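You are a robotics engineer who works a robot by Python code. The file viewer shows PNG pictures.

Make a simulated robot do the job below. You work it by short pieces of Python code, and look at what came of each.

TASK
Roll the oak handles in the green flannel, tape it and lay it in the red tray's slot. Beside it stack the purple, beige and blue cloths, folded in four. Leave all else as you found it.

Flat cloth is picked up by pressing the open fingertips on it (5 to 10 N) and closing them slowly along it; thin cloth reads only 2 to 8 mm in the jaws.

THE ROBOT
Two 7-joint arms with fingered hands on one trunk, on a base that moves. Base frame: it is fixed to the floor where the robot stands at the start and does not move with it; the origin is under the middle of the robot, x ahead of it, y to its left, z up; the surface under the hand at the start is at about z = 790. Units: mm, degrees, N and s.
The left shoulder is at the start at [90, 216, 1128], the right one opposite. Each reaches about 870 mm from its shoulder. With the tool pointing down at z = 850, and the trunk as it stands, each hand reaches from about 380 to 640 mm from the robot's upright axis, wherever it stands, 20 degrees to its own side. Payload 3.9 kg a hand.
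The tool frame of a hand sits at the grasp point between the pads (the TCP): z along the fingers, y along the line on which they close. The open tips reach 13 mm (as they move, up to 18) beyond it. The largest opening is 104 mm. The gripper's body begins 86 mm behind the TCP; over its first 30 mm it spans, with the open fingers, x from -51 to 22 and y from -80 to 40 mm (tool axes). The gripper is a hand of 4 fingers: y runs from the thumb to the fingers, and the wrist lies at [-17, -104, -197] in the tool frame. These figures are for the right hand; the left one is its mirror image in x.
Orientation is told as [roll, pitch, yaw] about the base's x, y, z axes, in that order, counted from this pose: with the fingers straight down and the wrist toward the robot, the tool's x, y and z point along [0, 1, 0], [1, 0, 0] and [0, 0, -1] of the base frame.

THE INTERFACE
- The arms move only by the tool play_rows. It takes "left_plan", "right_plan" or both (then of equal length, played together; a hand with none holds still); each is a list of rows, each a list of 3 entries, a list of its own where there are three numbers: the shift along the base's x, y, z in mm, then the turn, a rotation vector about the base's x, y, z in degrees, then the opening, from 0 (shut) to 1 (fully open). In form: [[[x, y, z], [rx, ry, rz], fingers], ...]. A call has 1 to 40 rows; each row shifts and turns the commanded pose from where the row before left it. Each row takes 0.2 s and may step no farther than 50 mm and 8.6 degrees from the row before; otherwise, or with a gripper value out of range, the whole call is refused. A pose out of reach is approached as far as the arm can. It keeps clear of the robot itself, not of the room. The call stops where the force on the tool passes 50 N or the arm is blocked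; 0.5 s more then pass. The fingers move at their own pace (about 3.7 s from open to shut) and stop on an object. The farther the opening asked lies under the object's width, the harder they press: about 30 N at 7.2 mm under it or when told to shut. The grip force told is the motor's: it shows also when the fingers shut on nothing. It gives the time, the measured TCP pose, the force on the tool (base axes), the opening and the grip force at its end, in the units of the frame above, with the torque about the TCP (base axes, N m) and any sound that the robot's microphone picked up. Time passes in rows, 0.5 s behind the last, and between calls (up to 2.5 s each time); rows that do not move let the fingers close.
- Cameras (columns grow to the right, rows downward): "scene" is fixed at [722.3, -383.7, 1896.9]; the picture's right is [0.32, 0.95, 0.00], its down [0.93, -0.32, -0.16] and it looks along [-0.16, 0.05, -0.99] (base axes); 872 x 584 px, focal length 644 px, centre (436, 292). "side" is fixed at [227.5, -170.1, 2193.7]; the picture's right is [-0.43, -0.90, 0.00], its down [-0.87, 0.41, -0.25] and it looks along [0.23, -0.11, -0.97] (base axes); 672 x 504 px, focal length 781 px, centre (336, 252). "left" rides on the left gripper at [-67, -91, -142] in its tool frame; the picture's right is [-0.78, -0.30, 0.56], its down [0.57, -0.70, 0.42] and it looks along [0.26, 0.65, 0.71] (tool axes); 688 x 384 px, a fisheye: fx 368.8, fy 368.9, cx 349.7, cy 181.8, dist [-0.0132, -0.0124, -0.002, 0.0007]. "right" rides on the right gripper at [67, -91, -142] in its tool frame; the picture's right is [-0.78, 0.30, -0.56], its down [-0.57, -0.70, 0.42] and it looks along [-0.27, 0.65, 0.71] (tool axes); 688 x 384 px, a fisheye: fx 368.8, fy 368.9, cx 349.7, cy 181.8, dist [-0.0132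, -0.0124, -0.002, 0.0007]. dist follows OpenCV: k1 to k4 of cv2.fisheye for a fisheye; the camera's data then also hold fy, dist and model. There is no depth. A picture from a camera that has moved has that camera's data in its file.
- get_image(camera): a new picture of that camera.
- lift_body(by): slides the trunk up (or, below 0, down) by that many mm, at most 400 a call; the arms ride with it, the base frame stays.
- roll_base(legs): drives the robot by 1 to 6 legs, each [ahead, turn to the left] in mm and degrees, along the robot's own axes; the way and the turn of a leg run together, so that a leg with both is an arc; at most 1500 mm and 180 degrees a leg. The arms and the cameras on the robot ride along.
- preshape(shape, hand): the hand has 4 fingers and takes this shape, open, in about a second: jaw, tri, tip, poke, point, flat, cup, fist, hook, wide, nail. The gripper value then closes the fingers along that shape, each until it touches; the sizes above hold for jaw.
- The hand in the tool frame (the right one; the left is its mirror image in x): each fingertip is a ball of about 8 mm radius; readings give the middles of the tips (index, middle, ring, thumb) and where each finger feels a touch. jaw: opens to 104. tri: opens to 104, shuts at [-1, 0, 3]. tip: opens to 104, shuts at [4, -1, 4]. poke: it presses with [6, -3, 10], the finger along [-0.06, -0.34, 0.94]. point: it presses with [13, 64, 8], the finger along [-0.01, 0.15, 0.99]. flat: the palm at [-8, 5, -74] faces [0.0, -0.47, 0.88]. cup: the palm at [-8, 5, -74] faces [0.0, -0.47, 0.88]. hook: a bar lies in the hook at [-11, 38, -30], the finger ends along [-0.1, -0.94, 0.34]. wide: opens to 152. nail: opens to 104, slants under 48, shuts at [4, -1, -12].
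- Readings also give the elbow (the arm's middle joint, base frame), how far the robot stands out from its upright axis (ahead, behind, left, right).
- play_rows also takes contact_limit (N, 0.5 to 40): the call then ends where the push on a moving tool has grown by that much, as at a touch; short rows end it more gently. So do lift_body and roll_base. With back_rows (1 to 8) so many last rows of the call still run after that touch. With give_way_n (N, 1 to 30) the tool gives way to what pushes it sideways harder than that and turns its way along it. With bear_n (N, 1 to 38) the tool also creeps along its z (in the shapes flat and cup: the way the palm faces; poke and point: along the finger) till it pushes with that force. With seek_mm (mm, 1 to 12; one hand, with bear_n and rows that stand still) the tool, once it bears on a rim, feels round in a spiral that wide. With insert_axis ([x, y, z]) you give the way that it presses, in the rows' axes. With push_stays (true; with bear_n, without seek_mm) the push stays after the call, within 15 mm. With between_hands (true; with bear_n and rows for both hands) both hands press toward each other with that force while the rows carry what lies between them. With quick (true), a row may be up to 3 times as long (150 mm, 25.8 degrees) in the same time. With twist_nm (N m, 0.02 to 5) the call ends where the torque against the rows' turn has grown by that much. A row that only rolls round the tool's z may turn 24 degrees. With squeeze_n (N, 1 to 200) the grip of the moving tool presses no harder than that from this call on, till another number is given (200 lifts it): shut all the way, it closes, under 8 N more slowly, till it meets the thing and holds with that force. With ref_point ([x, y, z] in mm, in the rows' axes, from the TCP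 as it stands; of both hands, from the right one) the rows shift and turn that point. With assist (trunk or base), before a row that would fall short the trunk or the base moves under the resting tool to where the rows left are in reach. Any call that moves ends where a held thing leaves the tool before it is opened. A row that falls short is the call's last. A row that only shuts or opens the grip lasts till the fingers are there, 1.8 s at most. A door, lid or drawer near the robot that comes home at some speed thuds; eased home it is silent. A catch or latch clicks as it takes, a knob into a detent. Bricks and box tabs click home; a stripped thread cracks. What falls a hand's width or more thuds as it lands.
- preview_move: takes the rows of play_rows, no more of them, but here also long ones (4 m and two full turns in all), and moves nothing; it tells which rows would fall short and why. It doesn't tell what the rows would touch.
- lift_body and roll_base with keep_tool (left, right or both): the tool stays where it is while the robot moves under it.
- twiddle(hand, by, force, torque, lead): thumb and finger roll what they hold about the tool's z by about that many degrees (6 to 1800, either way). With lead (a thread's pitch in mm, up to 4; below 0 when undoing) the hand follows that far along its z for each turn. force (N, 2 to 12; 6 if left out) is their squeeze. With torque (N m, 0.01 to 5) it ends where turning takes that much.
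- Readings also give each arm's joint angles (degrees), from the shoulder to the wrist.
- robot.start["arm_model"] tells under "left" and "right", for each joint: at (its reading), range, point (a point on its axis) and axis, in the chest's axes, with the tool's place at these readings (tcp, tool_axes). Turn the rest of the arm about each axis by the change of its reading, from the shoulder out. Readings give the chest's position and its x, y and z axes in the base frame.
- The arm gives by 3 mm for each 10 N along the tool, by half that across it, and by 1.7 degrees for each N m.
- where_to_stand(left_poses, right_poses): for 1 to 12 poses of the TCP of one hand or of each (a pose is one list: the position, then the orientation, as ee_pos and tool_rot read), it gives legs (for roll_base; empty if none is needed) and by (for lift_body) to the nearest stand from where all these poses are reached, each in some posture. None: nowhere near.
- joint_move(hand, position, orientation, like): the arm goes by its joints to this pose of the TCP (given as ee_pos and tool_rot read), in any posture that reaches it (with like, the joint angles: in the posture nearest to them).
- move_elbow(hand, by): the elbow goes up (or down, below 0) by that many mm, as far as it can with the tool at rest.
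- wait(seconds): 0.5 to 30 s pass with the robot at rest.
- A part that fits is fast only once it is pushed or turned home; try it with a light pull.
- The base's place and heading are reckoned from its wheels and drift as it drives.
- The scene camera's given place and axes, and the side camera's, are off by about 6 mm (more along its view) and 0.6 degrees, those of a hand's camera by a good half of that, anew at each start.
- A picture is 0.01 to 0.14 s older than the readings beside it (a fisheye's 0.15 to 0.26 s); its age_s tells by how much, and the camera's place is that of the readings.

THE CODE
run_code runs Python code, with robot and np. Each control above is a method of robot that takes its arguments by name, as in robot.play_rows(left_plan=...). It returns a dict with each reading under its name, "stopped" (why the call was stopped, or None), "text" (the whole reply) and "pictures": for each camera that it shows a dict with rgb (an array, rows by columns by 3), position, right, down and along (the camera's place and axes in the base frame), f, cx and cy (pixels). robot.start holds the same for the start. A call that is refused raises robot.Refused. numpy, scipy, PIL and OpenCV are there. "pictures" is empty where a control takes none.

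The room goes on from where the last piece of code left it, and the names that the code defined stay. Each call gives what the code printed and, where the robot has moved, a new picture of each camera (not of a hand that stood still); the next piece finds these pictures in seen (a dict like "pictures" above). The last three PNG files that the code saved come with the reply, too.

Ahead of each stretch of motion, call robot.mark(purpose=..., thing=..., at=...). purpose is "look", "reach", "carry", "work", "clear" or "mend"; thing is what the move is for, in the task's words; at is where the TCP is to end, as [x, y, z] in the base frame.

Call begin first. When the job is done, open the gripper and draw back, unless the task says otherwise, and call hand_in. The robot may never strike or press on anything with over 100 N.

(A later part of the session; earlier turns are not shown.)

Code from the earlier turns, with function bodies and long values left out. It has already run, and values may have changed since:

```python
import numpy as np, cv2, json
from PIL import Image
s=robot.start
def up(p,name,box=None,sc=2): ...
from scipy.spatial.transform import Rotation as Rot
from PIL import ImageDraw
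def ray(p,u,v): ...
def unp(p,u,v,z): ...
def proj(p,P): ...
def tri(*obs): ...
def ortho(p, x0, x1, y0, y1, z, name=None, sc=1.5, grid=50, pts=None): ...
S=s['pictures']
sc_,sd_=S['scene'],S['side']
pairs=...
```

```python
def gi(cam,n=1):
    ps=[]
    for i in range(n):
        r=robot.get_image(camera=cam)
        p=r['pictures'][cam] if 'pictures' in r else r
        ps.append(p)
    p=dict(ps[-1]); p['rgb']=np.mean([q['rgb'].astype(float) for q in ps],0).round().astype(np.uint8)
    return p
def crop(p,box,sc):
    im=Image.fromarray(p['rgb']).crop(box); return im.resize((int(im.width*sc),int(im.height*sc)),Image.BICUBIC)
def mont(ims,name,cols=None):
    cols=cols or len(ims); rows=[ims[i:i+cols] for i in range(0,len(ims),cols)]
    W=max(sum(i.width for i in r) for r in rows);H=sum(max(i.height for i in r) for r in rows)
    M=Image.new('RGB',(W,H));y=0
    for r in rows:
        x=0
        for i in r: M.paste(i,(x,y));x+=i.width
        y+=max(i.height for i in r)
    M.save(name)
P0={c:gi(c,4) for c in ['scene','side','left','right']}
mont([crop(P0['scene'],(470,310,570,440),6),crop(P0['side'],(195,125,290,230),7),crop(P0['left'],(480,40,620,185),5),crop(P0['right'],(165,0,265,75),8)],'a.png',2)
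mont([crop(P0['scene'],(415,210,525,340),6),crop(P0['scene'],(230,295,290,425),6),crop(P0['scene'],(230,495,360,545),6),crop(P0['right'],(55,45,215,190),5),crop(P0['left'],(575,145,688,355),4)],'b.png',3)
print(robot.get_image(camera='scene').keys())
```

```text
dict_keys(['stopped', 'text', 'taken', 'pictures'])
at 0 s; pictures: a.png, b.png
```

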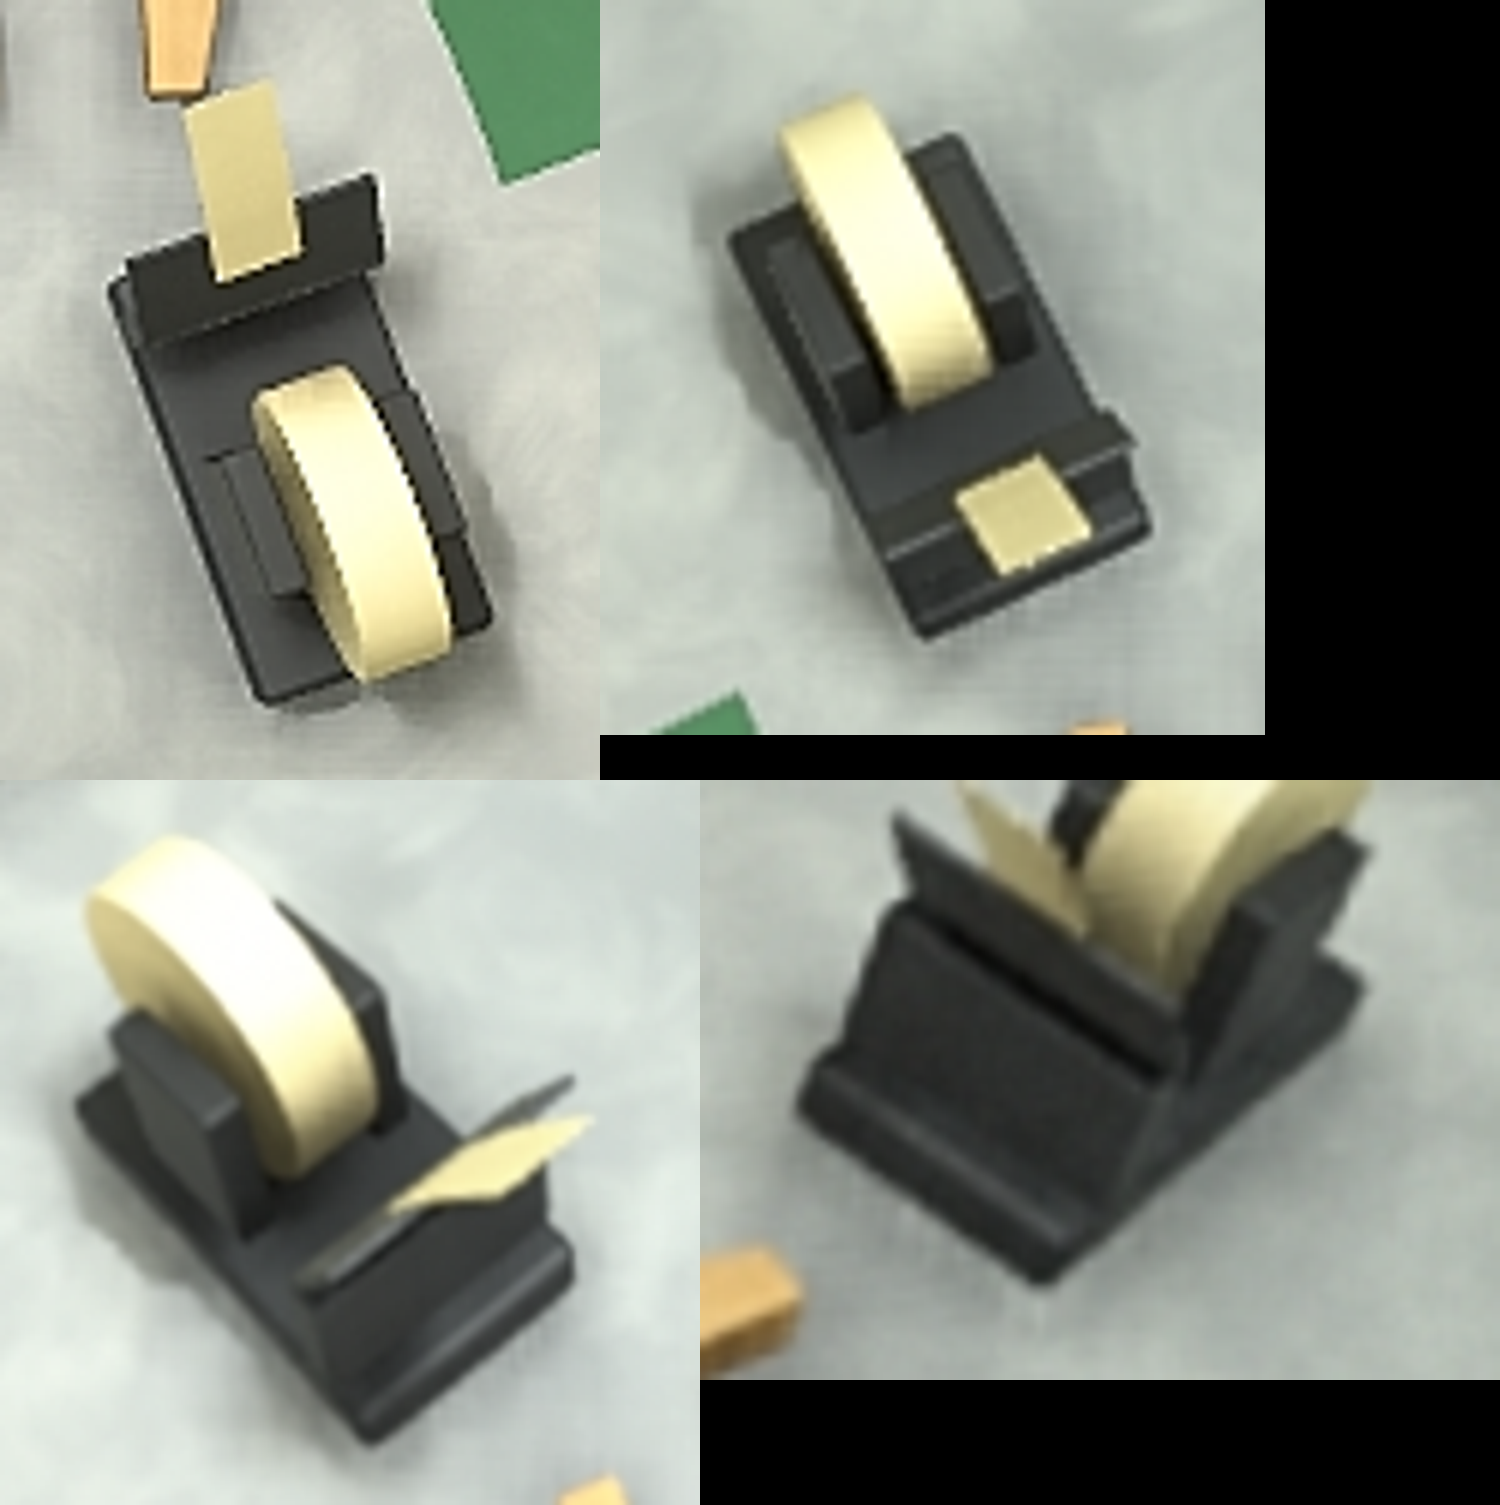

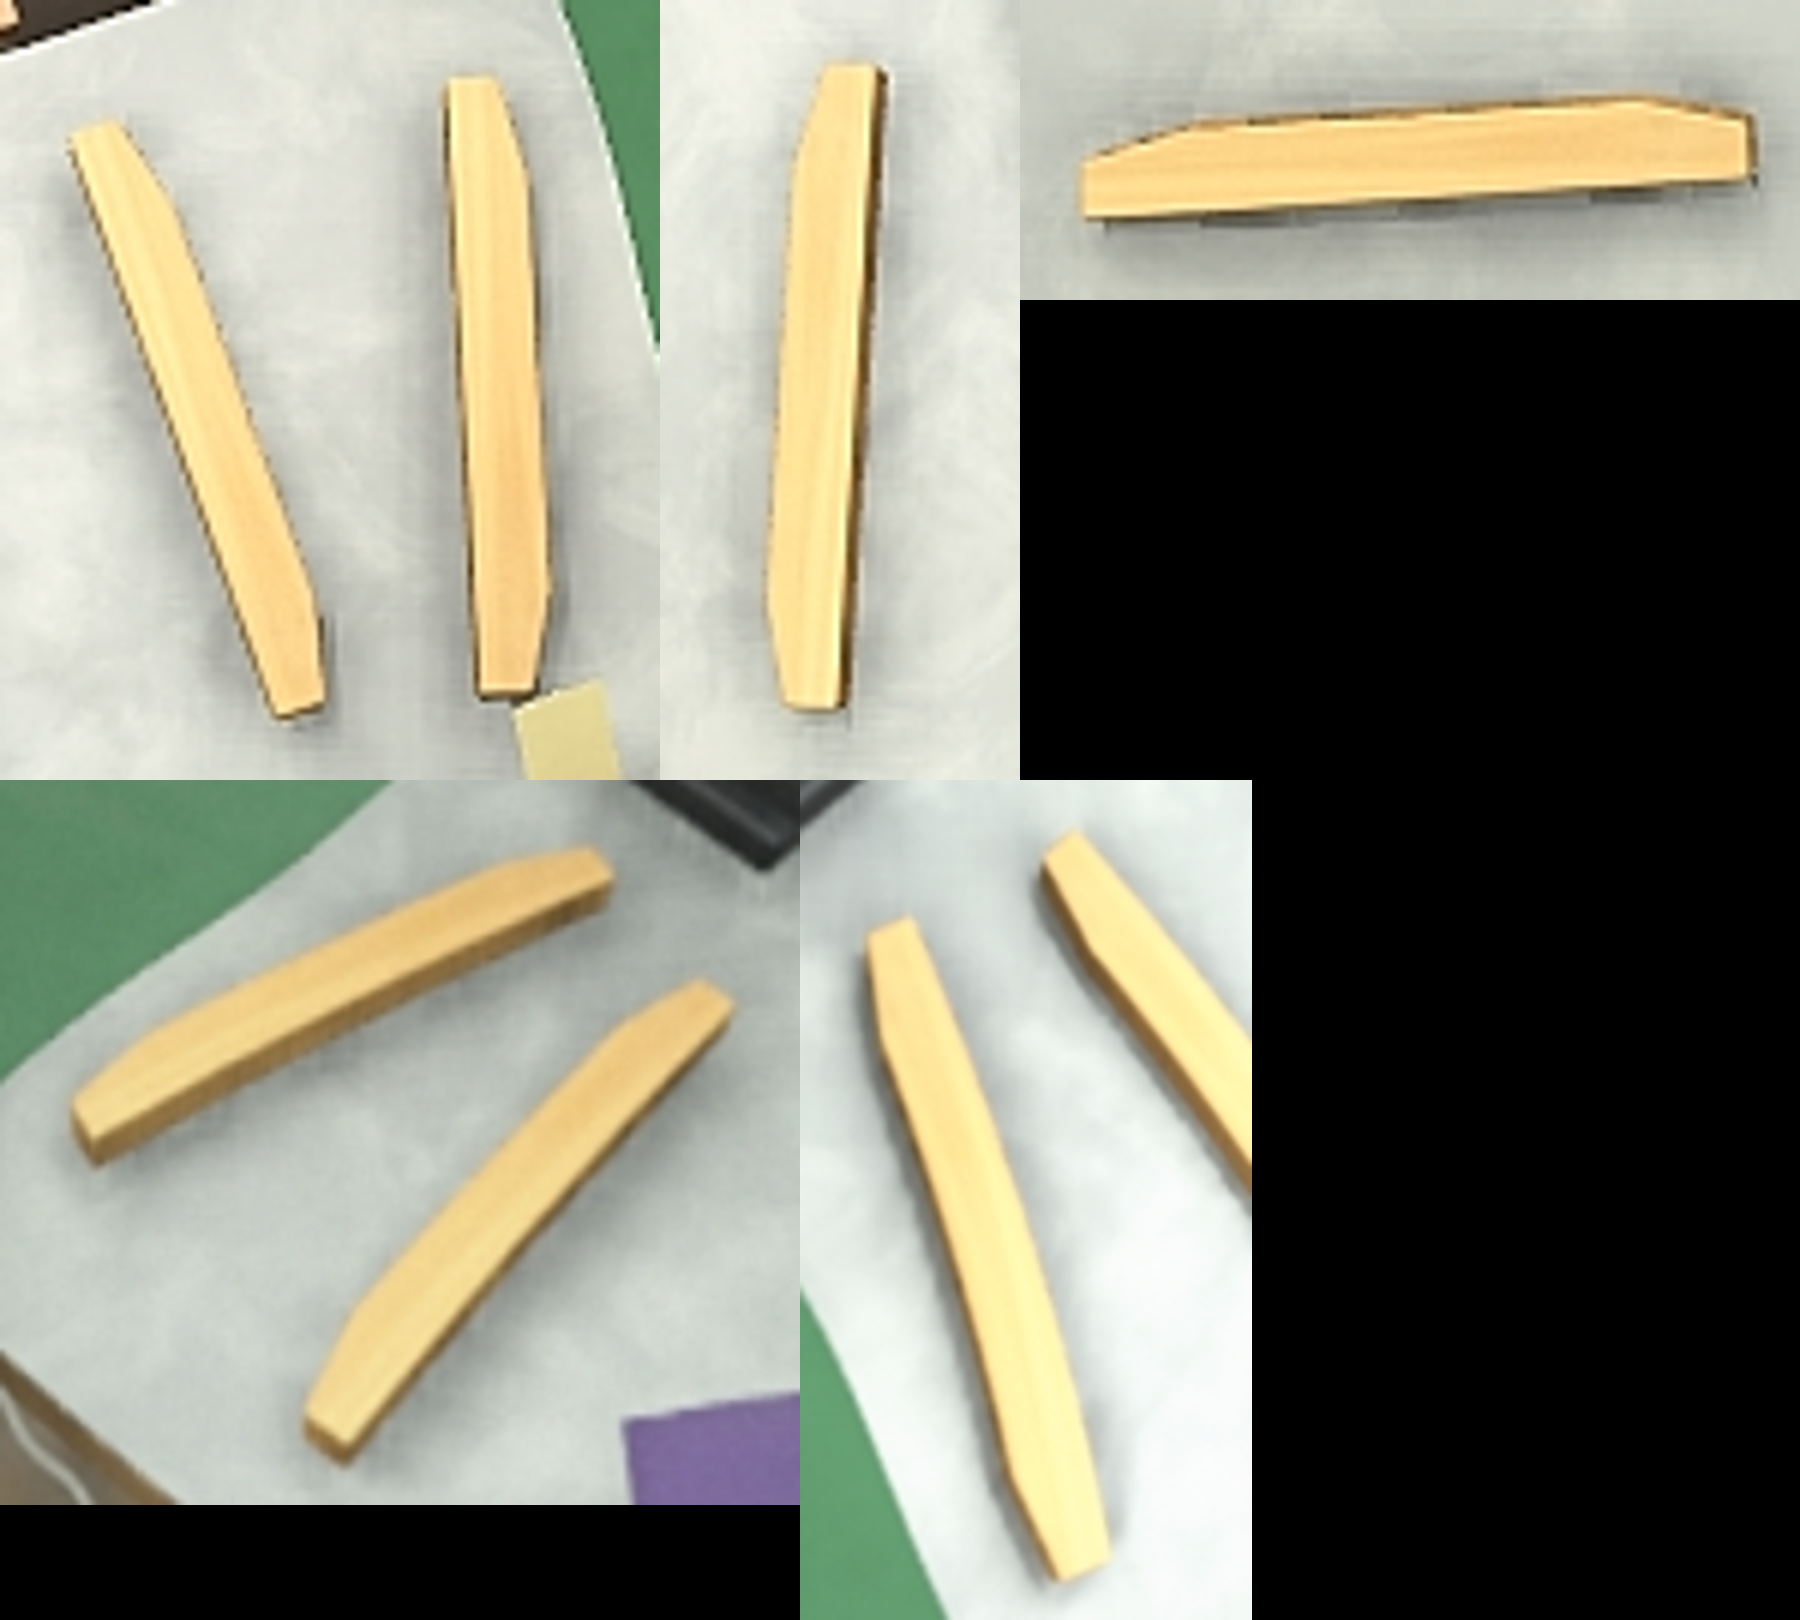

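```python
from scipy.optimize import least_squares
def c_(org,sc,off=(0,0)): return lambda u,v:(org[0]+(u-off[0])/sc,org[1]+(v-off[1])/sc)
A=c_((470,310),6);B=c_((195,125),7,(600,0));C=c_((480,40),5,(0,780))
D=c_((415,210),6);E=c_((55,45),5,(0,780));F=c_((575,145),4,(800,780))
h=lambda u,v:(u/2,v/2); g=lambda u,v:(u/2.5,v/2.5)
OBS={
'tape tip -y':dict(scene=A(183,108),side=B(1092,536),left=C(594,1118)),
'tape tip +y':dict(scene=A(272,82),side=B(1003,577),left=C(495,1197)),
'tape base -y':dict(scene=A(222,283),side=B(1042,455)),
'tape base +y':dict(scene=A(301,254),side=B(955,495),left=C(388,1213)),
'plate +y':dict(scene=A(374,174),side=B(888,557),left=C(302,1290)),
'plate -y':dict(scene=A(126,262),side=B(1137,441),left=C(574,1078)),
'H1 ns':dict(scene=D(448,77),right=E(93,1143),left=F(1110,1558),side=g(709,807)),
'H1 fs':dict(scene=D(480,690),right=E(615,878),left=F(911,916),side=g(676,571)),
'H1 nt':dict(scene=D(497,76),right=E(72,1102),left=F(1060,1581),side=g(687,810)),
'H1 ft':dict(scene=D(533,688),right=E(594,847),left=F(867,935),side=g(655,573)),
'H2 ns':dict(scene=D(73,136),right=E(343,1443),side=g(858,767)),
'H2 fs':dict(scene=D(276,715),right=E(736,1003),left=F(1077,829),side=g(751,553)),
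'H2 nt':dict(scene=D(117,120),right=E(305,1412),side=g(839,775)),
'H2 ft':dict(scene=D(325,701),right=E(701,979),left=F(1043,858),side=g(733,562)),
'g1':dict(scene=h(1014,409),side=g(669,866),right=(44.5,115.5)),
'g2':dict(scene=h(1109,681),side=g(538,560),right=(158,25),left=(517,194)),
'tabR':dict(scene=h(260,634),side=g(1508,503)),
'tabfarL':dict(scene=h(1551,843),side=g(34,449)),
'wood':dict(scene=h(835,428),side=g(887,833),right=(104.5,219)),
'b1':dict(scene=h(767,336),side=g(988,937),right=(79,301)),
'b2':dict(scene=h(677,102),side=g(1155,1247)),
'pc':dict(scene=h(820,546),side=g(886,673),right=(180,173)),
'h4a':dict(scene=(230+(1083-1020)/6,495+217/6),side=g(1160,106)),
'h4b':dict(scene=(230+(1748-1020)/6,495+177/6),side=g(936,142)),
}
def adj(p,d):
    q=dict(p);R=Rot.from_rotvec(np.radians(d[3:6])).as_matrix()
    q['position']=np.array(p['position'])+d[:3]
    for k in('right','down','along'):q[k]=R@np.array(p[k])
    return q
cams=['scene','side','left','right'];names=list(OBS)
X0=np.array([tri(*[(P0[c],*uv) for c,uv in OBS[n].items()])[0] for n in names])
def res(x,show=False):
    cs={c:adj(P0[c],x[6*i:6*i+6]) for i,c in enumerate(cams)};X=x[24:].reshape(-1,3);r=[]
    for n,P in zip(names,X):
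        e=[(proj(cs[c],P)-np.array(uv)) for c,uv in OBS[n].items()]
        if show:print(n,P.round(1),np.round([np.linalg.norm(k) for k in e],1))
        r+=list(np.concatenate(e)/0.5)
        if n in('g1','g2'): r.append((P[2]-791.5)/3)
        if n in('tabR','tabfarL'): r.append((P[2]-790)/3)
    for i,c in enumerate(cams):
        sp,sa=(6,.5) if i<2 else (4,.4)
        r+=list(x[6*i:6*i+3]/sp)+list(x[6*i+3:6*i+6]/sa)
    return np.array(r)
sol=least_squares(res,np.r_[np.zeros(24),X0.ravel()],loss='soft_l1')
res(sol.x,True);print(sol.x[:24].reshape(4,6).round(2))
CAL={c:sol.x[6*i:6*i+6] for i,c in enumerate(cams)}
```

```text
tape tip -y [ 666.2 -244.4  917.1] [0.1 0.2 0.1]
tape tip +y [ 667.2 -220.2  915.4] [0.1 0.5 0.2]
tape base -y [ 710.5 -243.8  863. ] [0.4 0.5]
tape base +y [ 710.1 -220.5  861.3] [0.2 0.3 0.4]
plate +y [ 697.7 -195.7  873.6] [0.7 1.1 4.5]
plate -y [ 697.7 -267.1  877.4] [0.1 0.1 0.1]
H1 ns [ 479.9 -186.   805.8] [0.4 0.3 0.2 0.4]
H1 fs [ 652.2 -236.8  808.1] [0.2 0.2 0.4 0.5]
H1 nt [ 484.1 -172.   806.3] [0.1 0.2 0.3 0.9]
H1 ft [ 656.7 -223.   808.1] [0.3 0.5 0.1 0.1]
H2 ns [ 460.8 -294.7  805.1] [0.2 0.5 0.5]
H2 fs [ 639.8 -293.7  808.7] [0.5 0.3 0.4 0.2]
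H2 nt [ 461.  -281.1  804.4] [0.2 0.2 0.4]
H2 ft [ 640.5 -279.6  807.3] [0.2 0.3 0.2 0.6]
g1 [ 456.5 -143.2  795.7] [0.4 0.5 1.5]
g2 [ 708.8 -147.8  793.9] [0.5 0.4 0.6 0.3]
tabR [ 434.5 -829.   789.7] [0.2 0.3]
tabfarL [960.  164.7 785.2] [0.4 0.4]
wood [ 414.1 -297.6  768.6] [0.2 0.6 0.6]
b1 [ 312.4 -328.9  772.5] [0.2 0.5 0.6]
b2 [  72.2 -337.7  780.2] [0.3 0.3]
pc [ 517.4 -345.5  794.7] [0.1 0.1 0. ]
h4a [ 835.3 -739.9  810.2] [0.1 0.1]
h4b [ 883.6 -567.   809.4] [0.1 0.2]
[[ 1.47  7.96  3.69  0.17 -0.74  0.15]
 [-0.19 -0.9   2.22 -0.02 -0.16 -0.13]
 [-3.   -2.42 -7.03  0.15 -0.13 -0.23]
 [ 2.09  0.34 -1.55  0.17  0.23 -0.02]]
at 0 s; pictures: none, as the robot has not moved
```

```python
R0=np.array([[0,1,0],[1,0,0],[0,0,-1.]]).T
def RM(rpy): return Rot.from_euler('xyz',rpy,degrees=True).as_matrix()@R0
def RPY(R): return Rot.from_matrix(R@R0.T).as_euler('xyz',degrees=True)
def ori(yaw=0,pitch=0,roll=0):
    # pitch>0: fingers point back toward wrist side (wrist goes up/ahead); roll about closing line
    return Rot.from_euler('ZYX',[yaw,pitch,roll],degrees=True).as_matrix()@R0
AM=s['arm_model']
def rodr(a,t):
    K=np.array([[0,-a[2],a[1]],[a[2],0,-a[0]],[-a[1],a[0],0]]);return np.eye(3)+np.sin(t)*K+(1-np.cos(t))*K@K
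def fk(hand,q,full=False):
    m=AM[hand];R=np.eye(3);t=np.zeros(3);pts=[];axs=[]
    for i in range(7):
        a=np.array(m['axis'][i]);a=a/np.linalg.norm(a);p=np.array(m['point'][i])
        pts.append(R@p+t);axs.append(R@a)
        Ri=rodr(a,np.radians(q[i]-m['at'][i]));t=R@(p-Ri@p)+t;R=R@Ri
    P=R@np.array(m['tcp'])+t;Rt=R@np.array(m['tool_axes']).T
    return (P,Rt,np.array(pts),np.array(axs)) if full else (P,Rt)
def ik(hand,P,R,q0,base=(0,0,0),cz=1105,it=80):
    Rb=Rot.from_euler('z',base[2],degrees=True).as_matrix()
    Pc=Rb.T@(np.array(P,float)-np.array([base[0],base[1],cz]));Rc=Rb.T@R
    q=np.array(q0,float);rg=np.array(AM[hand]['range']);mid=rg.mean(1);hw=(rg[:,1]-rg[:,0])/2
    for k in range(it):
        p,r,pts,axs=fk(hand,q,True)
        e=np.r_[(Pc-p)/300,Rot.from_matrix(Rc@r.T).as_rotvec()]
        J=np.vstack([np.cross(axs,p-pts).T/300,axs.T])
        Ji=J.T@np.linalg.inv(J@J.T+1e-3*np.eye(6))
        n=-((q-mid)/hw)**5*0.2*(k<it-15)
        dq=Ji@e+(np.eye(7)-Ji@J)@n
        dq*=min(1,0.3/(np.abs(dq).max()+1e-9))
        q=np.clip(q+np.degrees(dq),rg[:,0]+2,rg[:,1]-2)
    p,r,pts,axs=fk(hand,q,True)
    err=np.linalg.norm(Pc-p)+300*np.linalg.norm(Rot.from_matrix(Rc@r.T).as_rotvec())
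    return q.round(),round(err,1),(Rb@pts[3]+np.array([base[0],base[1],cz])).round()
qL=s['left_joint angles'];qR=s['right_joint angles']
for hand,q0,y in(('left',qL,80),('right',qR,-95)):
  for cz in (1105,1200):
    for x in(300,400,480,600,690,780):
      for pit in(0,):
        print(hand,cz,x,pit,*ik(hand,[x,y,803],ori(0,pit),q0,cz=cz))
print(robot.where_to_stand(right_poses=[[860,-654,803,0,0,-15.5]])['text'])
print(robot.where_to_stand(left_poses=[[790,20,820,0,0,0]])['text'])
print(robot.where_to_stand(left_poses=[[480,80,803,0,0,0],[690,80,803,0,0,0]],right_poses=[[480,-95,803,0,0,0],[690,-95,803,0,0,0]])['text'])
```

```text
left 1105 300 0 [ 118.   38. -118.  142. -132.   72.  -36.] 63.5 [ 342.  255. 1269.]
left 1105 400 0 [  90.   62.  -99.  135. -136.   72.  -75.] 0.0 [ 317.  392. 1175.]
left 1105 480 0 [  86.   61.  -94.  121. -132.   65.  -88.] 0.0 [ 318.  395. 1161.]
left 1105 600 0 [  88.   53.  -96.   94. -122.   53. -104.] 0.0 [ 341.  361. 1155.]
left 1105 690 0 [  87.   43.  -96.   70. -110.   46. -121.] 0.0 [ 363.  318. 1138.]
left 1105 780 0 [  82.   25.  -88.   32.  -97.   43. -150.] 0.0 [ 378.  241. 1088.]
left 1200 300 0 [ 107.   18. -128.  135. -144.   73.  -23.] 0.0 [ 372.  179. 1284.]
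left 1200 400 0 [  82.   51. -107.  126. -150.   69.  -66.] 0.0 [ 343.  361. 1216.]
left 1200 480 0 [  78.   52. -100.  113. -145.   61.  -80.] 0.0 [ 337.  371. 1204.]
left 1200 600 0 [  81.   45. -100.   86. -131.   47.  -97.] 0.0 [ 355.  336. 1203.]
left 1200 690 0 [  80.   35. -100.   59. -114.   38. -118.] 0.0 [ 370.  290. 1183.]
left 1200 780 0 [  73.    6.  -71.    4. -101.   34. -170.] 66.3 [ 358.  159. 1121.]
right 1105 300 0 [-39.   7. -55. 142. -43. -81.  25.] 70.2 [-107. -216.  870.]
right 1105 400 0 [ -2.  25. -45. 140. -12. -95.  48.] 0.0 [  81. -328.  834.]
right 1105 480 0 [ 32.  53. -59. 133.  18. -85.  77.] 0.0 [ 226. -425.  960.]
right 1105 600 0 [ 49.  50. -63. 110.  30. -73.  73.] 0.0 [ 289. -394.  998.]
right 1105 690 0 [ 56.  39. -62.  88.  35. -67.  63.] 0.0 [ 324. -345. 1000.]
right 1105 780 0 [ 65.  24. -60.  54.  41. -57.  48.] 0.0 [ 358. -261. 1017.]
right 1200 300 0 [-28.  31. -54. 137. -34. -72.  54.] 0.0 [ -59. -342.  966.]
right 1200 400 0 [ -8.  30. -48. 128. -16. -78.  54.] 0.0 [  49. -346.  938.]
right 1200 480 0 [ 15.  40. -54. 119.   1. -76.  67.] 0.0 [ 161. -385.  975.]
right 1200 600 0 [ 35.  38. -59.  98.  16. -67.  67.] 0.0 [ 254. -364. 1018.]
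right 1200 690 0 [ 46.  30. -59.  76.  24. -58.  60.] 0.0 [ 303. -315. 1039.]
right 1200 780 0 [ 63.  14. -65.  35.  42. -43.  47.] 0.0 [ 351. -213. 1086.]
legs: [[0.0, -18.4], [237.2, 0.0], [0.0, 33.4]]
by: -100.0
legs: [[150.0, 0.0]]
by: 0.0
legs: [[75.0, 0.0]]
by: 0.0
at 0 s; pictures: scene, side
```

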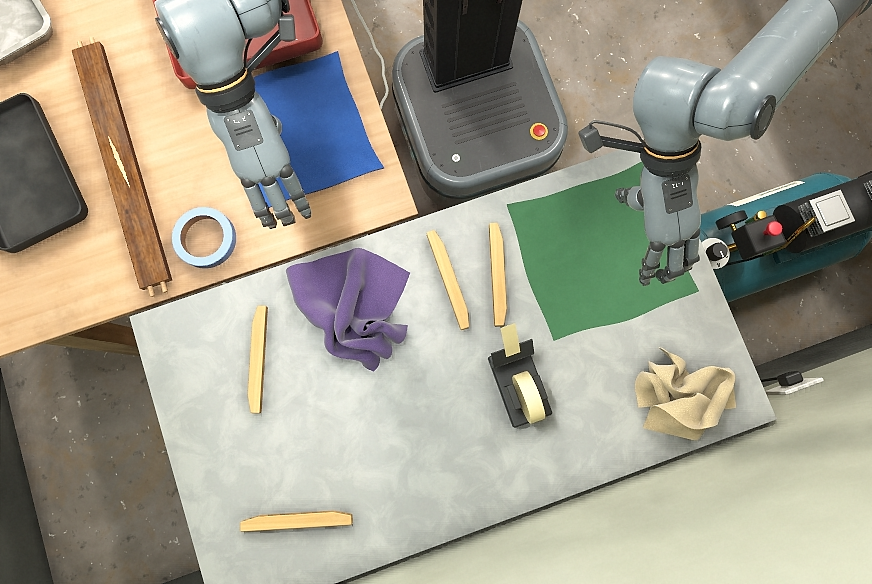

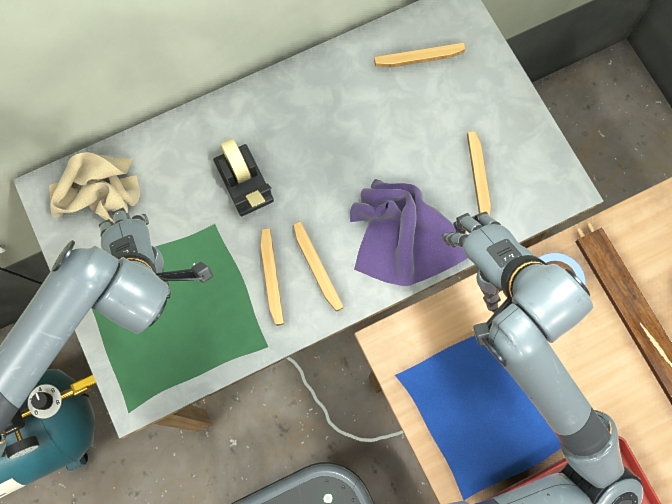

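```python
from scipy.interpolate import PchipInterpolator
from scipy.spatial.transform import Slerp
ST=dict(s);GR={'left':1.0,'right':1.0};LOG=[]
def pose(hn): return np.array(ST[hn+'_ee_pos'],float),RM(ST[hn+'_tool_rot'])
def upd(r,show=True,hands=('left','right')):
    for k,v in r.items():
        if k not in('pictures',): ST[k]=v
    LOG.append({k:v for k,v in r.items() if k!='pictures'})
    if show:
        print('t',r.get('time'),'stopped:',r.get('stopped'),'base',r.get('robot x, y, heading'),'chest z',r.get('chest position',[0,0,0])[2])
        for hn in hands:
            print(' ',hn,r.get(hn+'_ee_pos'),r.get(hn+'_tool_rot'),'F',r.get(hn+'_force'),'w',r.get(hn+'_grip_width'),'gf',r.get(hn+'_gripper_force'),'elb',r.get(hn+'_elbow'),'q',np.round(r.get(hn+'_joint angles')).astype(int).tolist())
        known=('time','left_ee','left_tool','left_force','left_mom','left_grip','left_shape','left_fingertips','left_joint','left_elbow','right_ee','right_tool','right_force','right_mom','right_grip','right_shape','right_fingertips','right_joint','right_elbow','trunk tr','robot x','stands out','chest')
        for l in r['text'].split('\n'):
            if not l.startswith(known): print('   |',l)
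    return r
def curve(hn,wps,start=None):
    P,R=start if start is not None else pose(hn);Ps=[P];Rs=[R];Gs=[GR[hn]]
    for w in wps:
        Ps.append(np.array(w[0],float) if w[0] is not None else Ps[-1]);Rs.append(w[1] if len(w)>1 and w[1] is not None else Rs[-1]);Gs.append(w[2] if len(w)>2 and w[2] is not None else Gs[-1])
    return np.array(Ps),Rot.from_matrix(np.array(Rs)),np.array(Gs)
def mkrows(spec,v=35,w=7,ease=True,lin=False,nmin=1,start=None,gv=None):
    cs={hn:curve(hn,wps,(start or {}).get(hn)) for hn,wps in spec.items()}
    n=len(next(iter(cs.values()))[0]);seg=np.zeros(n-1)+1e-3
    vv=np.broadcast_to(np.array(v,float),(n-1,))
    for P,R,G in cs.values():
        seg=np.maximum(seg,np.maximum(np.linalg.norm(np.diff(P,axis=0),axis=1)/vv,np.degrees((R[1:]*R[:-1].inv()).magnitude())/w))
        if gv: seg=np.maximum(seg,np.abs(np.diff(G))/gv)
    T=np.r_[0,np.cumsum(seg)];N=max(nmin,int(np.ceil(T[-1]+(1.5 if ease else 0)-1e-6)))
    while True:
        wt=np.ones(N)
        if ease and N>=4: wt[[0,-1]]=.4;wt[[1,-2]]=.85
        t=np.r_[0,np.cumsum(wt)]/wt.sum()*T[-1];t[-1]=T[-1];out={};ok=True
        for hn,(P,R,G) in cs.items():
            p=(np.stack([np.interp(t,T,P[:,i]) for i in range(3)],1) if lin or n==2 else PchipInterpolator(T,P)(t))
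            r=Slerp(T,R)(np.clip(t,0,T[-1]));gg=np.interp(t,T,G)
            dp=np.diff(p,axis=0);dr=(r[1:]*r[:-1].inv()).as_rotvec(degrees=True)
            if np.linalg.norm(dp,axis=1).max()>49 or np.linalg.norm(dr,axis=1).max()>8.5: ok=False
            out[hn+'_plan']=[[a.round(3).tolist(),b.round(3).tolist(),float(np.clip(c,0,1))] for a,b,c in zip(dp,dr,gg[1:])]
        if ok: return out
        N+=1
def play(rows,show=True,**kw):
    n=len(next(iter(rows.values())))
    for i in range(0,n,40):
        part={k:v[i:i+40] for k,v in rows.items()}
        r=robot.play_rows(**part,**kw)
        for k,v in part.items(): GR[k[:-5]]=v[-1][2]
        upd(r,show and (i+40>=n or r['stopped'] is not None),[k[:-5] for k in rows])
        if r['stopped']: break
    return r
MK=('v','w','ease','lin','nmin','start','gv')
def go(left=None,right=None,pv=False,**kw):
    spec={k:v for k,v in(('left',left),('right',right)) if v is not None}
    rows=mkrows(spec,**{k:kw.pop(k) for k in MK if k in kw})
    if pv:
        n=len(next(iter(rows.values())))
        if n>40: rows=mkrows(spec,v=48,w=8.4,ease=False)
        print(n,'rows:',robot.preview_move(**rows)['text']);return
    return play(rows,**kw)
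def cam(c,n=1):
    p=gi(c,n)
    return adj(p,CAL[c]) if c in('scene','side') else p
def tipz(wd): return 10-6.0*(((wd/2+8)-33)/26.)**2
sc=cam('scene',3);sd=cam('side',3)
for nm,pts in {'H3':[(517,612),(534,613),(501,825),(521,826)],'H4':[(481,1043),(482,1062),(703,1030),(704,1050)]}.items():
    print(nm,[unp(sc,u/2,v/2,807).round(1).tolist() for u,v in pts])
go(left=[([565,-200,930],ori(-80),1),([559,-242,850],ori(-102),1)],right=[([640,-560,1000],ori(-15),1)],pv=True)
```

```text
H3 [[491.2, -609.2, 807.0], [496.7, -595.7, 807.0], [658.9, -672.4, 807.0], [665.1, -656.9, 807.0]]
H4 [[821.2, -736.6, 807.0], [835.7, -740.0, 807.0], [869.8, -562.9, 807.0], [884.9, -566.8, 807.0]]
Traceback (most recent call last):
  File "code6", line 68, in <module>
    go(left=[([565,-200,930],ori(-80),1),([559,-242,850],ori(-102),1)],right=[([640,-560,1000],ori(-15),1)],pv=True)
    ~~^^^^^^^^^^^^^^^^^^^^^^^^^^^^^^^^^^^^^^^^^^^^^^^^^^^^^^^^^^^^^^^^^^^^^^^^^^^^^^^^^^^^^^^^^^^^^^^^^^^^^^^^^^^^^^
  File "code6", line 55, in go
    rows=mkrows(spec,**{k:kw.pop(k) for k in MK if k in kw})
  File "code6", line 36, in mkrows
    p=(np.stack([np.interp(t,T,P[:,i]) for i in range(3)],1) if lin or n==2 else PchipInterpolator(T,P)(t))
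                                                                                 ~~~~~~~~~~~~~~~~~^^^^^
ValueError: The length of `y` along `axis`=0 doesn't match the length of `x`
at 0 s; pictures: none, as the robot has not moved
```

```python
go(left=[([565,-200,930],ori(-80),1),([559,-242,850],ori(-102),1)],right=[([580,-540,1030],ori(-10),1),([640,-560,1000],ori(-15),1)],pv=True)
q=qL
for P,R in [([590,-120,1000],ori(-40)),([565,-200,930],ori(-80)),([559,-242,805],ori(-102)),([590,-100,860],ori(-50)),([595,-10,805],ori(0))]:
    q,e,el=ik('left',P,R,q);print(q,e,el)
for base in[(150,0,0),(190,0,0),(190,0,10),(200,-30,-15)]:
  for cz in(1105,1020):
    for pit,rol in[(0,0),(0,-15),(0,15),(-12,15),(-12,-15)]:
        print(base,cz,pit,rol,*ik('right',[853,-652,805],ori(-15.6,pit,rol),[49,50,-63,110,30,-73,73],base=base,cz=cz))
```

```text
17 rows: left hand would fall short: row 9, 10, 11, 12, 13, 14, 15, 16, 17 (row 9: joint 7 at its end (1 is at the shoulder); short by 5.0 mm and 2.0 degrees; another posture of the arm reaches the last pose; with assist the robot looks for a place from which the rows are in reach)
left fingertips at the last pose, as now bent (base frame): [[535.0, -297.0, 847.0], [557.0, -303.0, 846.0], [580.0, -308.0, 850.0], [571.0, -183.0, 849.0]]
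right fingertips at the last pose, as now bent (base frame): [[700.0, -564.0, 997.0], [695.0, -586.0, 996.0], [688.0, -609.0, 1000.0], [582.0, -544.0, 999.0]]
[  99.   36.  -78.   75.  -89.   57. -158.] 0.0 [ 368.  267. 1195.]
[  81.   12.  -56.   49.  -89.   65. -170.] 260.8 [ 375.  178. 1082.]
[  95.  -16. -145.    6.   78.   98. -166.] 962.8 [ 323.   53. 1069.]
[  86.   36.  -84.   75.  -91.   42. -170.] 10.4 [ 373.  284. 1124.]
[  95.   38. -100.   87. -118.   56.  -97.] 0.0 [ 371.  283. 1166.]
(150, 0, 0) 1105 0 0 [ 56.  61. -58.  35.  89. -43.  -3.] 40.8 [ 432. -429. 1061.]
(150, 0, 0) 1105 0 -15 [ 65.  59. -86.  33.  89. -35.   7.] 17.8 [ 453. -410. 1073.]
(150, 0, 0) 1105 0 15 [ 60.  53. -35.  15.  91. -55. -22.] 83.2 [ 461. -399. 1063.]
(150, 0, 0) 1105 -12 15 [ 61.  51. -20.   6.  92. -46. -39.] 46.3 [ 466. -394. 1071.]
(150, 0, 0) 1105 -12 -15 [ 48.  63. -57.  46.  52. -29.  26.] 0.0 [ 408. -443. 1038.]
(150, 0, 0) 1020 0 0 [ 74.  51. -58.   5.  92. -52. -20.] 26.0 [ 489. -368. 1025.]
(150, 0, 0) 1020 0 -15 [ 68.  57. -60.  26.  71. -49.  -2.] 0.0 [ 466. -399. 1007.]
(150, 0, 0) 1020 0 15 [ 68.  57. -39.  15.  90. -61. -18.] 63.6 [ 464. -403. 1018.]
(150, 0, 0) 1020 -12 15 [ 53.  63. -27.  32.  91. -49. -17.] 24.3 [ 423. -439.  985.]
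(150, 0, 0) 1020 -12 -15 [ 50.  71. -52.  56.  55. -38.  23.] 0.0 [ 394. -461.  989.]
(190, 0, 0) 1105 0 0 [ 53.  60. -42.  31.  81. -47.  -9.] 0.0 [ 471. -428. 1053.]
(190, 0, 0) 1105 0 -15 [ 48.  66. -54.  49.  63. -43.  14.] 0.0 [ 443. -451. 1052.]
(190, 0, 0) 1105 0 15 [ 52.  59. -31.  25.  91. -55. -18.] 37.3 [ 470. -429. 1053.]
(190, 0, 0) 1105 -12 15 [ 44.  59. -15.  30.  90. -46. -26.] 0.0 [ 448. -440. 1032.]
(190, 0, 0) 1105 -12 -15 [ 39.  74. -55.  63.  45. -29.  39.] 0.0 [ 398. -477. 1052.]
(190, 0, 0) 1020 0 0 [ 54.  68. -41.  43.  79. -55.  -2.] 0.0 [ 449. -452.  999.]
(190, 0, 0) 1020 0 -15 [ 52.  73. -51.  56.  65. -52.  12.] 0.0 [ 433. -464. 1002.]
(190, 0, 0) 1020 0 15 [ 59.  64. -34.  27.  91. -61. -14.] 21.0 [ 469. -437. 1005.]
(190, 0, 0) 1020 -12 15 [ 40.  69. -20.  46.  91. -49. -12.] 0.0 [ 416. -469.  972.]
(190, 0, 0) 1020 -12 -15 [ 42.  81. -51.  70.  53. -38.  32.] 0.0 [ 387. -488. 1004.]
(190, 0, 10) 1105 0 0 [ 31.  77. -33.  46.  87. -44.  -3.] 0.0 [ 456. -450. 1059.]
(190, 0, 10) 1105 0 -15 [ 32.  83. -50.  60.  69. -38.  19.] 0.0 [ 444. -460. 1079.]
(190, 0, 10) 1105 0 15 [ 52.  65. -18.   7.  88. -58. -32.] 23.4 [ 527. -395. 1077.]
(190, 0, 10) 1105 -12 15 [ 36.  80. -87.  31.  18.  37. 112.] 0.0 [ 450. -454. 1060.]
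(190, 0, 10) 1105 -12 -15 [ 22.  89. -54.  69.  45. -21.  53.] 0.0 [ 412. -476. 1094.]
(190, 0, 10) 1020 0 0 [ 32.  84. -30.  53.  88. -52.   0.] 0.0 [ 444. -461. 1011.]
(190, 0, 10) 1020 0 -15 [ 33.  89. -43.  65.  73. -47.  15.] 0.0 [ 433. -467. 1027.]
(190, 0, 10) 1020 0 15 [ 50.  73. -20.  20.  89. -64. -21.] 1.2 [ 504. -421. 1011.]
(190, 0, 10) 1020 -12 15 [-64. 134.  -6.  57.  71.  42.  96.] 191.5 [ 446. -420. 1136.]
(190, 0, 10) 1020 -12 -15 [ 22.  98. -47.  77.  59. -28.  41.] 0.0 [ 397. -479. 1054.]
(200, -30, -15) 1105 0 0 [ 72.  36. -67.  15.  93. -44. -11.] 12.2 [ 470. -419. 1066.]
(200, -30, -15) 1105 0 -15 [ 65.  41. -61.  36.  58. -45.  11.] 0.0 [ 444. -447. 1044.]
(200, -30, -15) 1105 0 15 [ 65.  42. -47.  24.  91. -51. -12.] 40.4 [ 443. -452. 1055.]
(200, -30, -15) 1105 -12 15 [ 63.  40. -32.  21.  90. -42. -26.] 1.8 [ 441. -451. 1048.]
(200, -30, -15) 1105 -12 -15 [ 54.  51. -59.  55.  38. -35.  34.] 0.0 [ 390. -488. 1023.]
(200, -30, -15) 1020 0 0 [ 72.  44. -52.  30.  75. -54.  -2.] 0.0 [ 449. -453. 1005.]
(200, -30, -15) 1020 0 -15 [ 68.  48. -58.  46.  58. -54.  12.] 0.0 [ 431. -470.  993.]
(200, -30, -15) 1020 0 15 [ 72.  46. -49.  26.  91. -57.  -9.] 24.3 [ 444. -459. 1009.]
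(200, -30, -15) 1020 -12 15 [ 59.  52. -36.  44.  84. -46.  -6.] 0.0 [ 401. -491.  972.]
(200, -30, -15) 1020 -12 -15 [ 59.  57. -57.  63.  45. -44.  30.] 0.0 [ 382. -505.  974.]
at 0 s; pictures: scene, side
```

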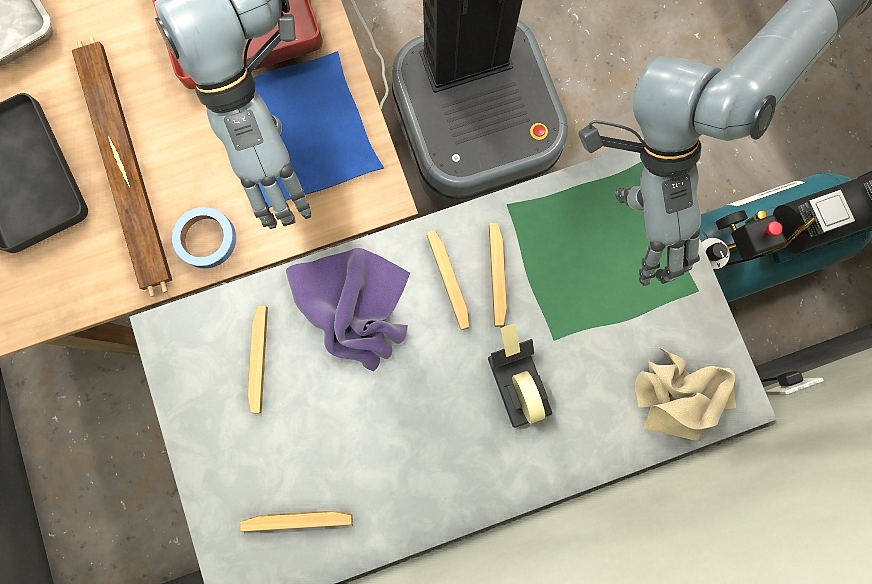

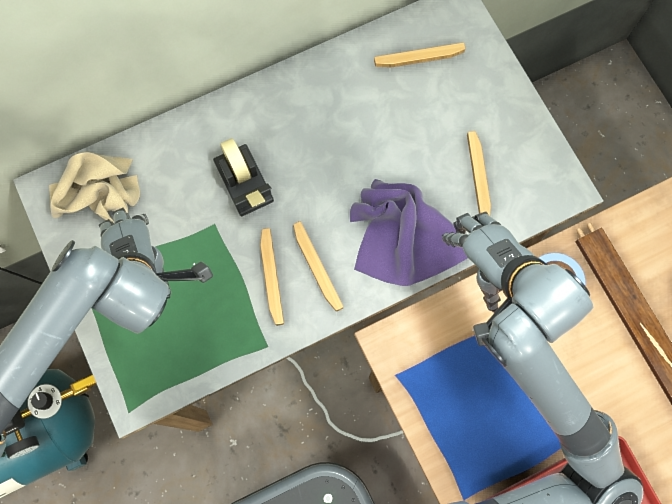

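```python
def chain(hn,seq,base=(0,0,0),cz=1105,q=None):
    q=ST[hn+'_joint angles'] if q is None else q
    for P,R in seq:
        q,e,el=ik(hn,P,R,q,base=base,cz=cz);print(np.round(P),np.round(RPY(R)),q,e,el)
    return q
chain('right',[([480,-380,1000],ori(30)),([550,-260,930],ori(65)),([559,-242,805],ori(78)),([590,-100,860],ori(40)),([595,-10,805],ori(0))])
print()
chain('right',[([500,-560,950],ori(30)),([578,-634,805],ori(70)),([590,-300,900],ori(40)),([595,-10,820],ori(0))])
print()
chain('right',[([500,-560,950],ori(30)),([578,-634,805],ori(70)),([590,-300,900],ori(40)),([595,-10,820],ori(0))],base=(150,0,0))
print()
chain('right',[([500,-560,950],ori(30)),([578,-634,805],ori(70)),([590,-300,900],ori(40)),([595,-10,820],ori(0))],base=(80,0,0))
```

```text
[ 480 -380 1000] [ 0.  0. 30.] [-12.  83.  30. 122.  97. -72.  -3.] 0.0 [  70. -513. 1084.]
[ 550 -260  930] [ 0.  0. 65.] [ 35.  75. -22. 109. 103. -71. -30.] 0.0 [ 196. -486. 1066.]
[ 559 -242  805] [ 0.  0. 78.] [ 33.  63. -32.  99.  98. -70. -50.] 0.0 [ 219. -458. 1010.]
[ 590 -100  860] [ 0.  0. 40.] [ 47.  58. -50. 113.  60. -60.  22.] 0.0 [ 271. -426. 1023.]
[595 -10 805] [0. 0. 0.] [ 56.  38. -70. 104.  29. -78.  80.] 0.0 [ 326. -336.  997.]

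[ 500 -560  950] [ 0.  0. 30.] [ -2.  81.  19.  88. 101. -77. -34.] 0.0 [  94. -510. 1071.]
[ 578 -634  805] [ 0.  0. 70.] [  54.   62.  -21.   25.   91. -100. -101.] 85.8 [ 276. -437. 1071.]
[ 590 -300  900] [ 0.  0. 40.] [ 30.  74. -23. 108.  86. -62.  -8.] 0.0 [ 187. -487. 1053.]
[595 -10 820] [0. 0. 0.] [ 57.  38. -69. 105.  31. -80.  79.] 0.0 [ 329. -337. 1003.]

[ 500 -560  950] [ 0.  0. 30.] [-31.  62.  56. 111.  99. -89. -35.] 0.0 [ 126. -483. 1011.]
[ 578 -634  805] [ 0.  0. 70.] [ 19.  76.  -9.  50. 111. -96. -99.] 0.0 [ 306. -497. 1050.]
[ 590 -300  900] [ 0.  0. 40.] [-21.  79.  20. 137.  87. -60.  -4.] 0.0 [ 194. -509. 1062.]
[595 -10 820] [0. 0. 0.] [ 46.  43. -72. 132.  19. -96.  90.] 0.0 [ 439. -369.  966.]

[ 500 -560  950] [ 0.  0. 30.] [-22.  72.  43. 102.  99. -83. -34.] 0.0 [ 106. -503. 1038.]
[ 578 -634  805] [ 0.  0. 70.] [  57.   61.  -18.    9.   86. -102. -113.] 24.3 [ 363. -433. 1084.]
[ 590 -300  900] [ 0.  0. 40.] [ 168.  -17.    4.    4.  116. -113. -170.] 1662.0 [ 175.   14. 1328.]
[595 -10 820] [0. 0. 0.] [ 168.  -21.  -25.    4.  143. -113. -170.] 1318.4 [ 173.   35. 1298.]
at 0 s; pictures: none, as the robot has not moved
```

```python
robot.mark(purpose='reach',thing='oak handles',at=[559,-242,805])
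r=upd(robot.preshape(shape='wide',hand='right'));print(r['right_fingertips'])
GR['right']=1.0
r=go(left=[([545,110,1010],ori(0),1),([490,230,950],ori(0),0.6)],right=[([500,-320,985],ori(45),0.9),([559,-242,865],ori(78),0.845)])
print(r['right_fingertips'],r['left_fingertips'],r['left_grip_width'])
sc=cam('scene',2);ortho(sc,-200,400,-800,-250,775,'a.png',sc=1.6)
pr=cam('right');ortho(pr,420,760,-400,-80,807,'b.png',sc=2.5)
```

```text
t 0.9 stopped: None base [-1.0, 5.1, 0.2] chest z 1104.8
  left [609.7, -43.4, 1057.3] [0.2, -0.1, 0.4] F [0.1, -0.1, 0.0] w 103.7 gf 0.0 elb [362.2, 280.0, 1208.0] q [100, 40, -68, 78, -109, 84, -120]
  right [379.7, -472.4, 1078.7] [0.0, -0.5, -0.1] F [-0.1, 0.1, 0.1] w 151.1 gf 0.1 elb [24.0, -498.9, 1025.0] q [-19, 68, 60, 130, 86, -98, 17]
[[14.5, 81.9, -13.4], [-10.2, 83.9, -13.4], [-37.0, 78.8, -13.0], [-0.2, -83.7, -14.2]]
t 4.0 stopped: None base [-1.0, 5.1, 0.2] chest z 1104.8
  left [489.8, 229.8, 949.5] [0.2, 0.1, -0.1] F [0.0, -0.3, 0.1] w 68.8 gf 0.8 elb [152.1, 492.0, 1196.1] q [72, 100, -66, 125, -103, 60, -129]
  right [558.4, -241.1, 864.5] [0.2, 0.2, 77.9] F [0.2, 0.1, 0.0] w 129.5 gf 0.0 elb [222.2, -456.0, 1010.0] q [34, 62, -23, 102, 97, -79, -45]
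   | left joints allow a turn about the tool's z of: [20.0, -320.0]
   | right joints allow a turn about the tool's z of: [190.0, -140.0]
[[13.9, 71.0, -5.2], [-11.1, 71.7, -4.0], [-36.0, 71.8, -6.9], [-0.2, -72.7, -4.8]] [[-11.3, 41.4, 4.0], [9.6, 39.0, 3.8], [32.6, 40.8, -0.2], [0.1, -40.4, 3.7]] 68.8
at 4 s; pictures: scene, right, left, side, a.png, b.png
```

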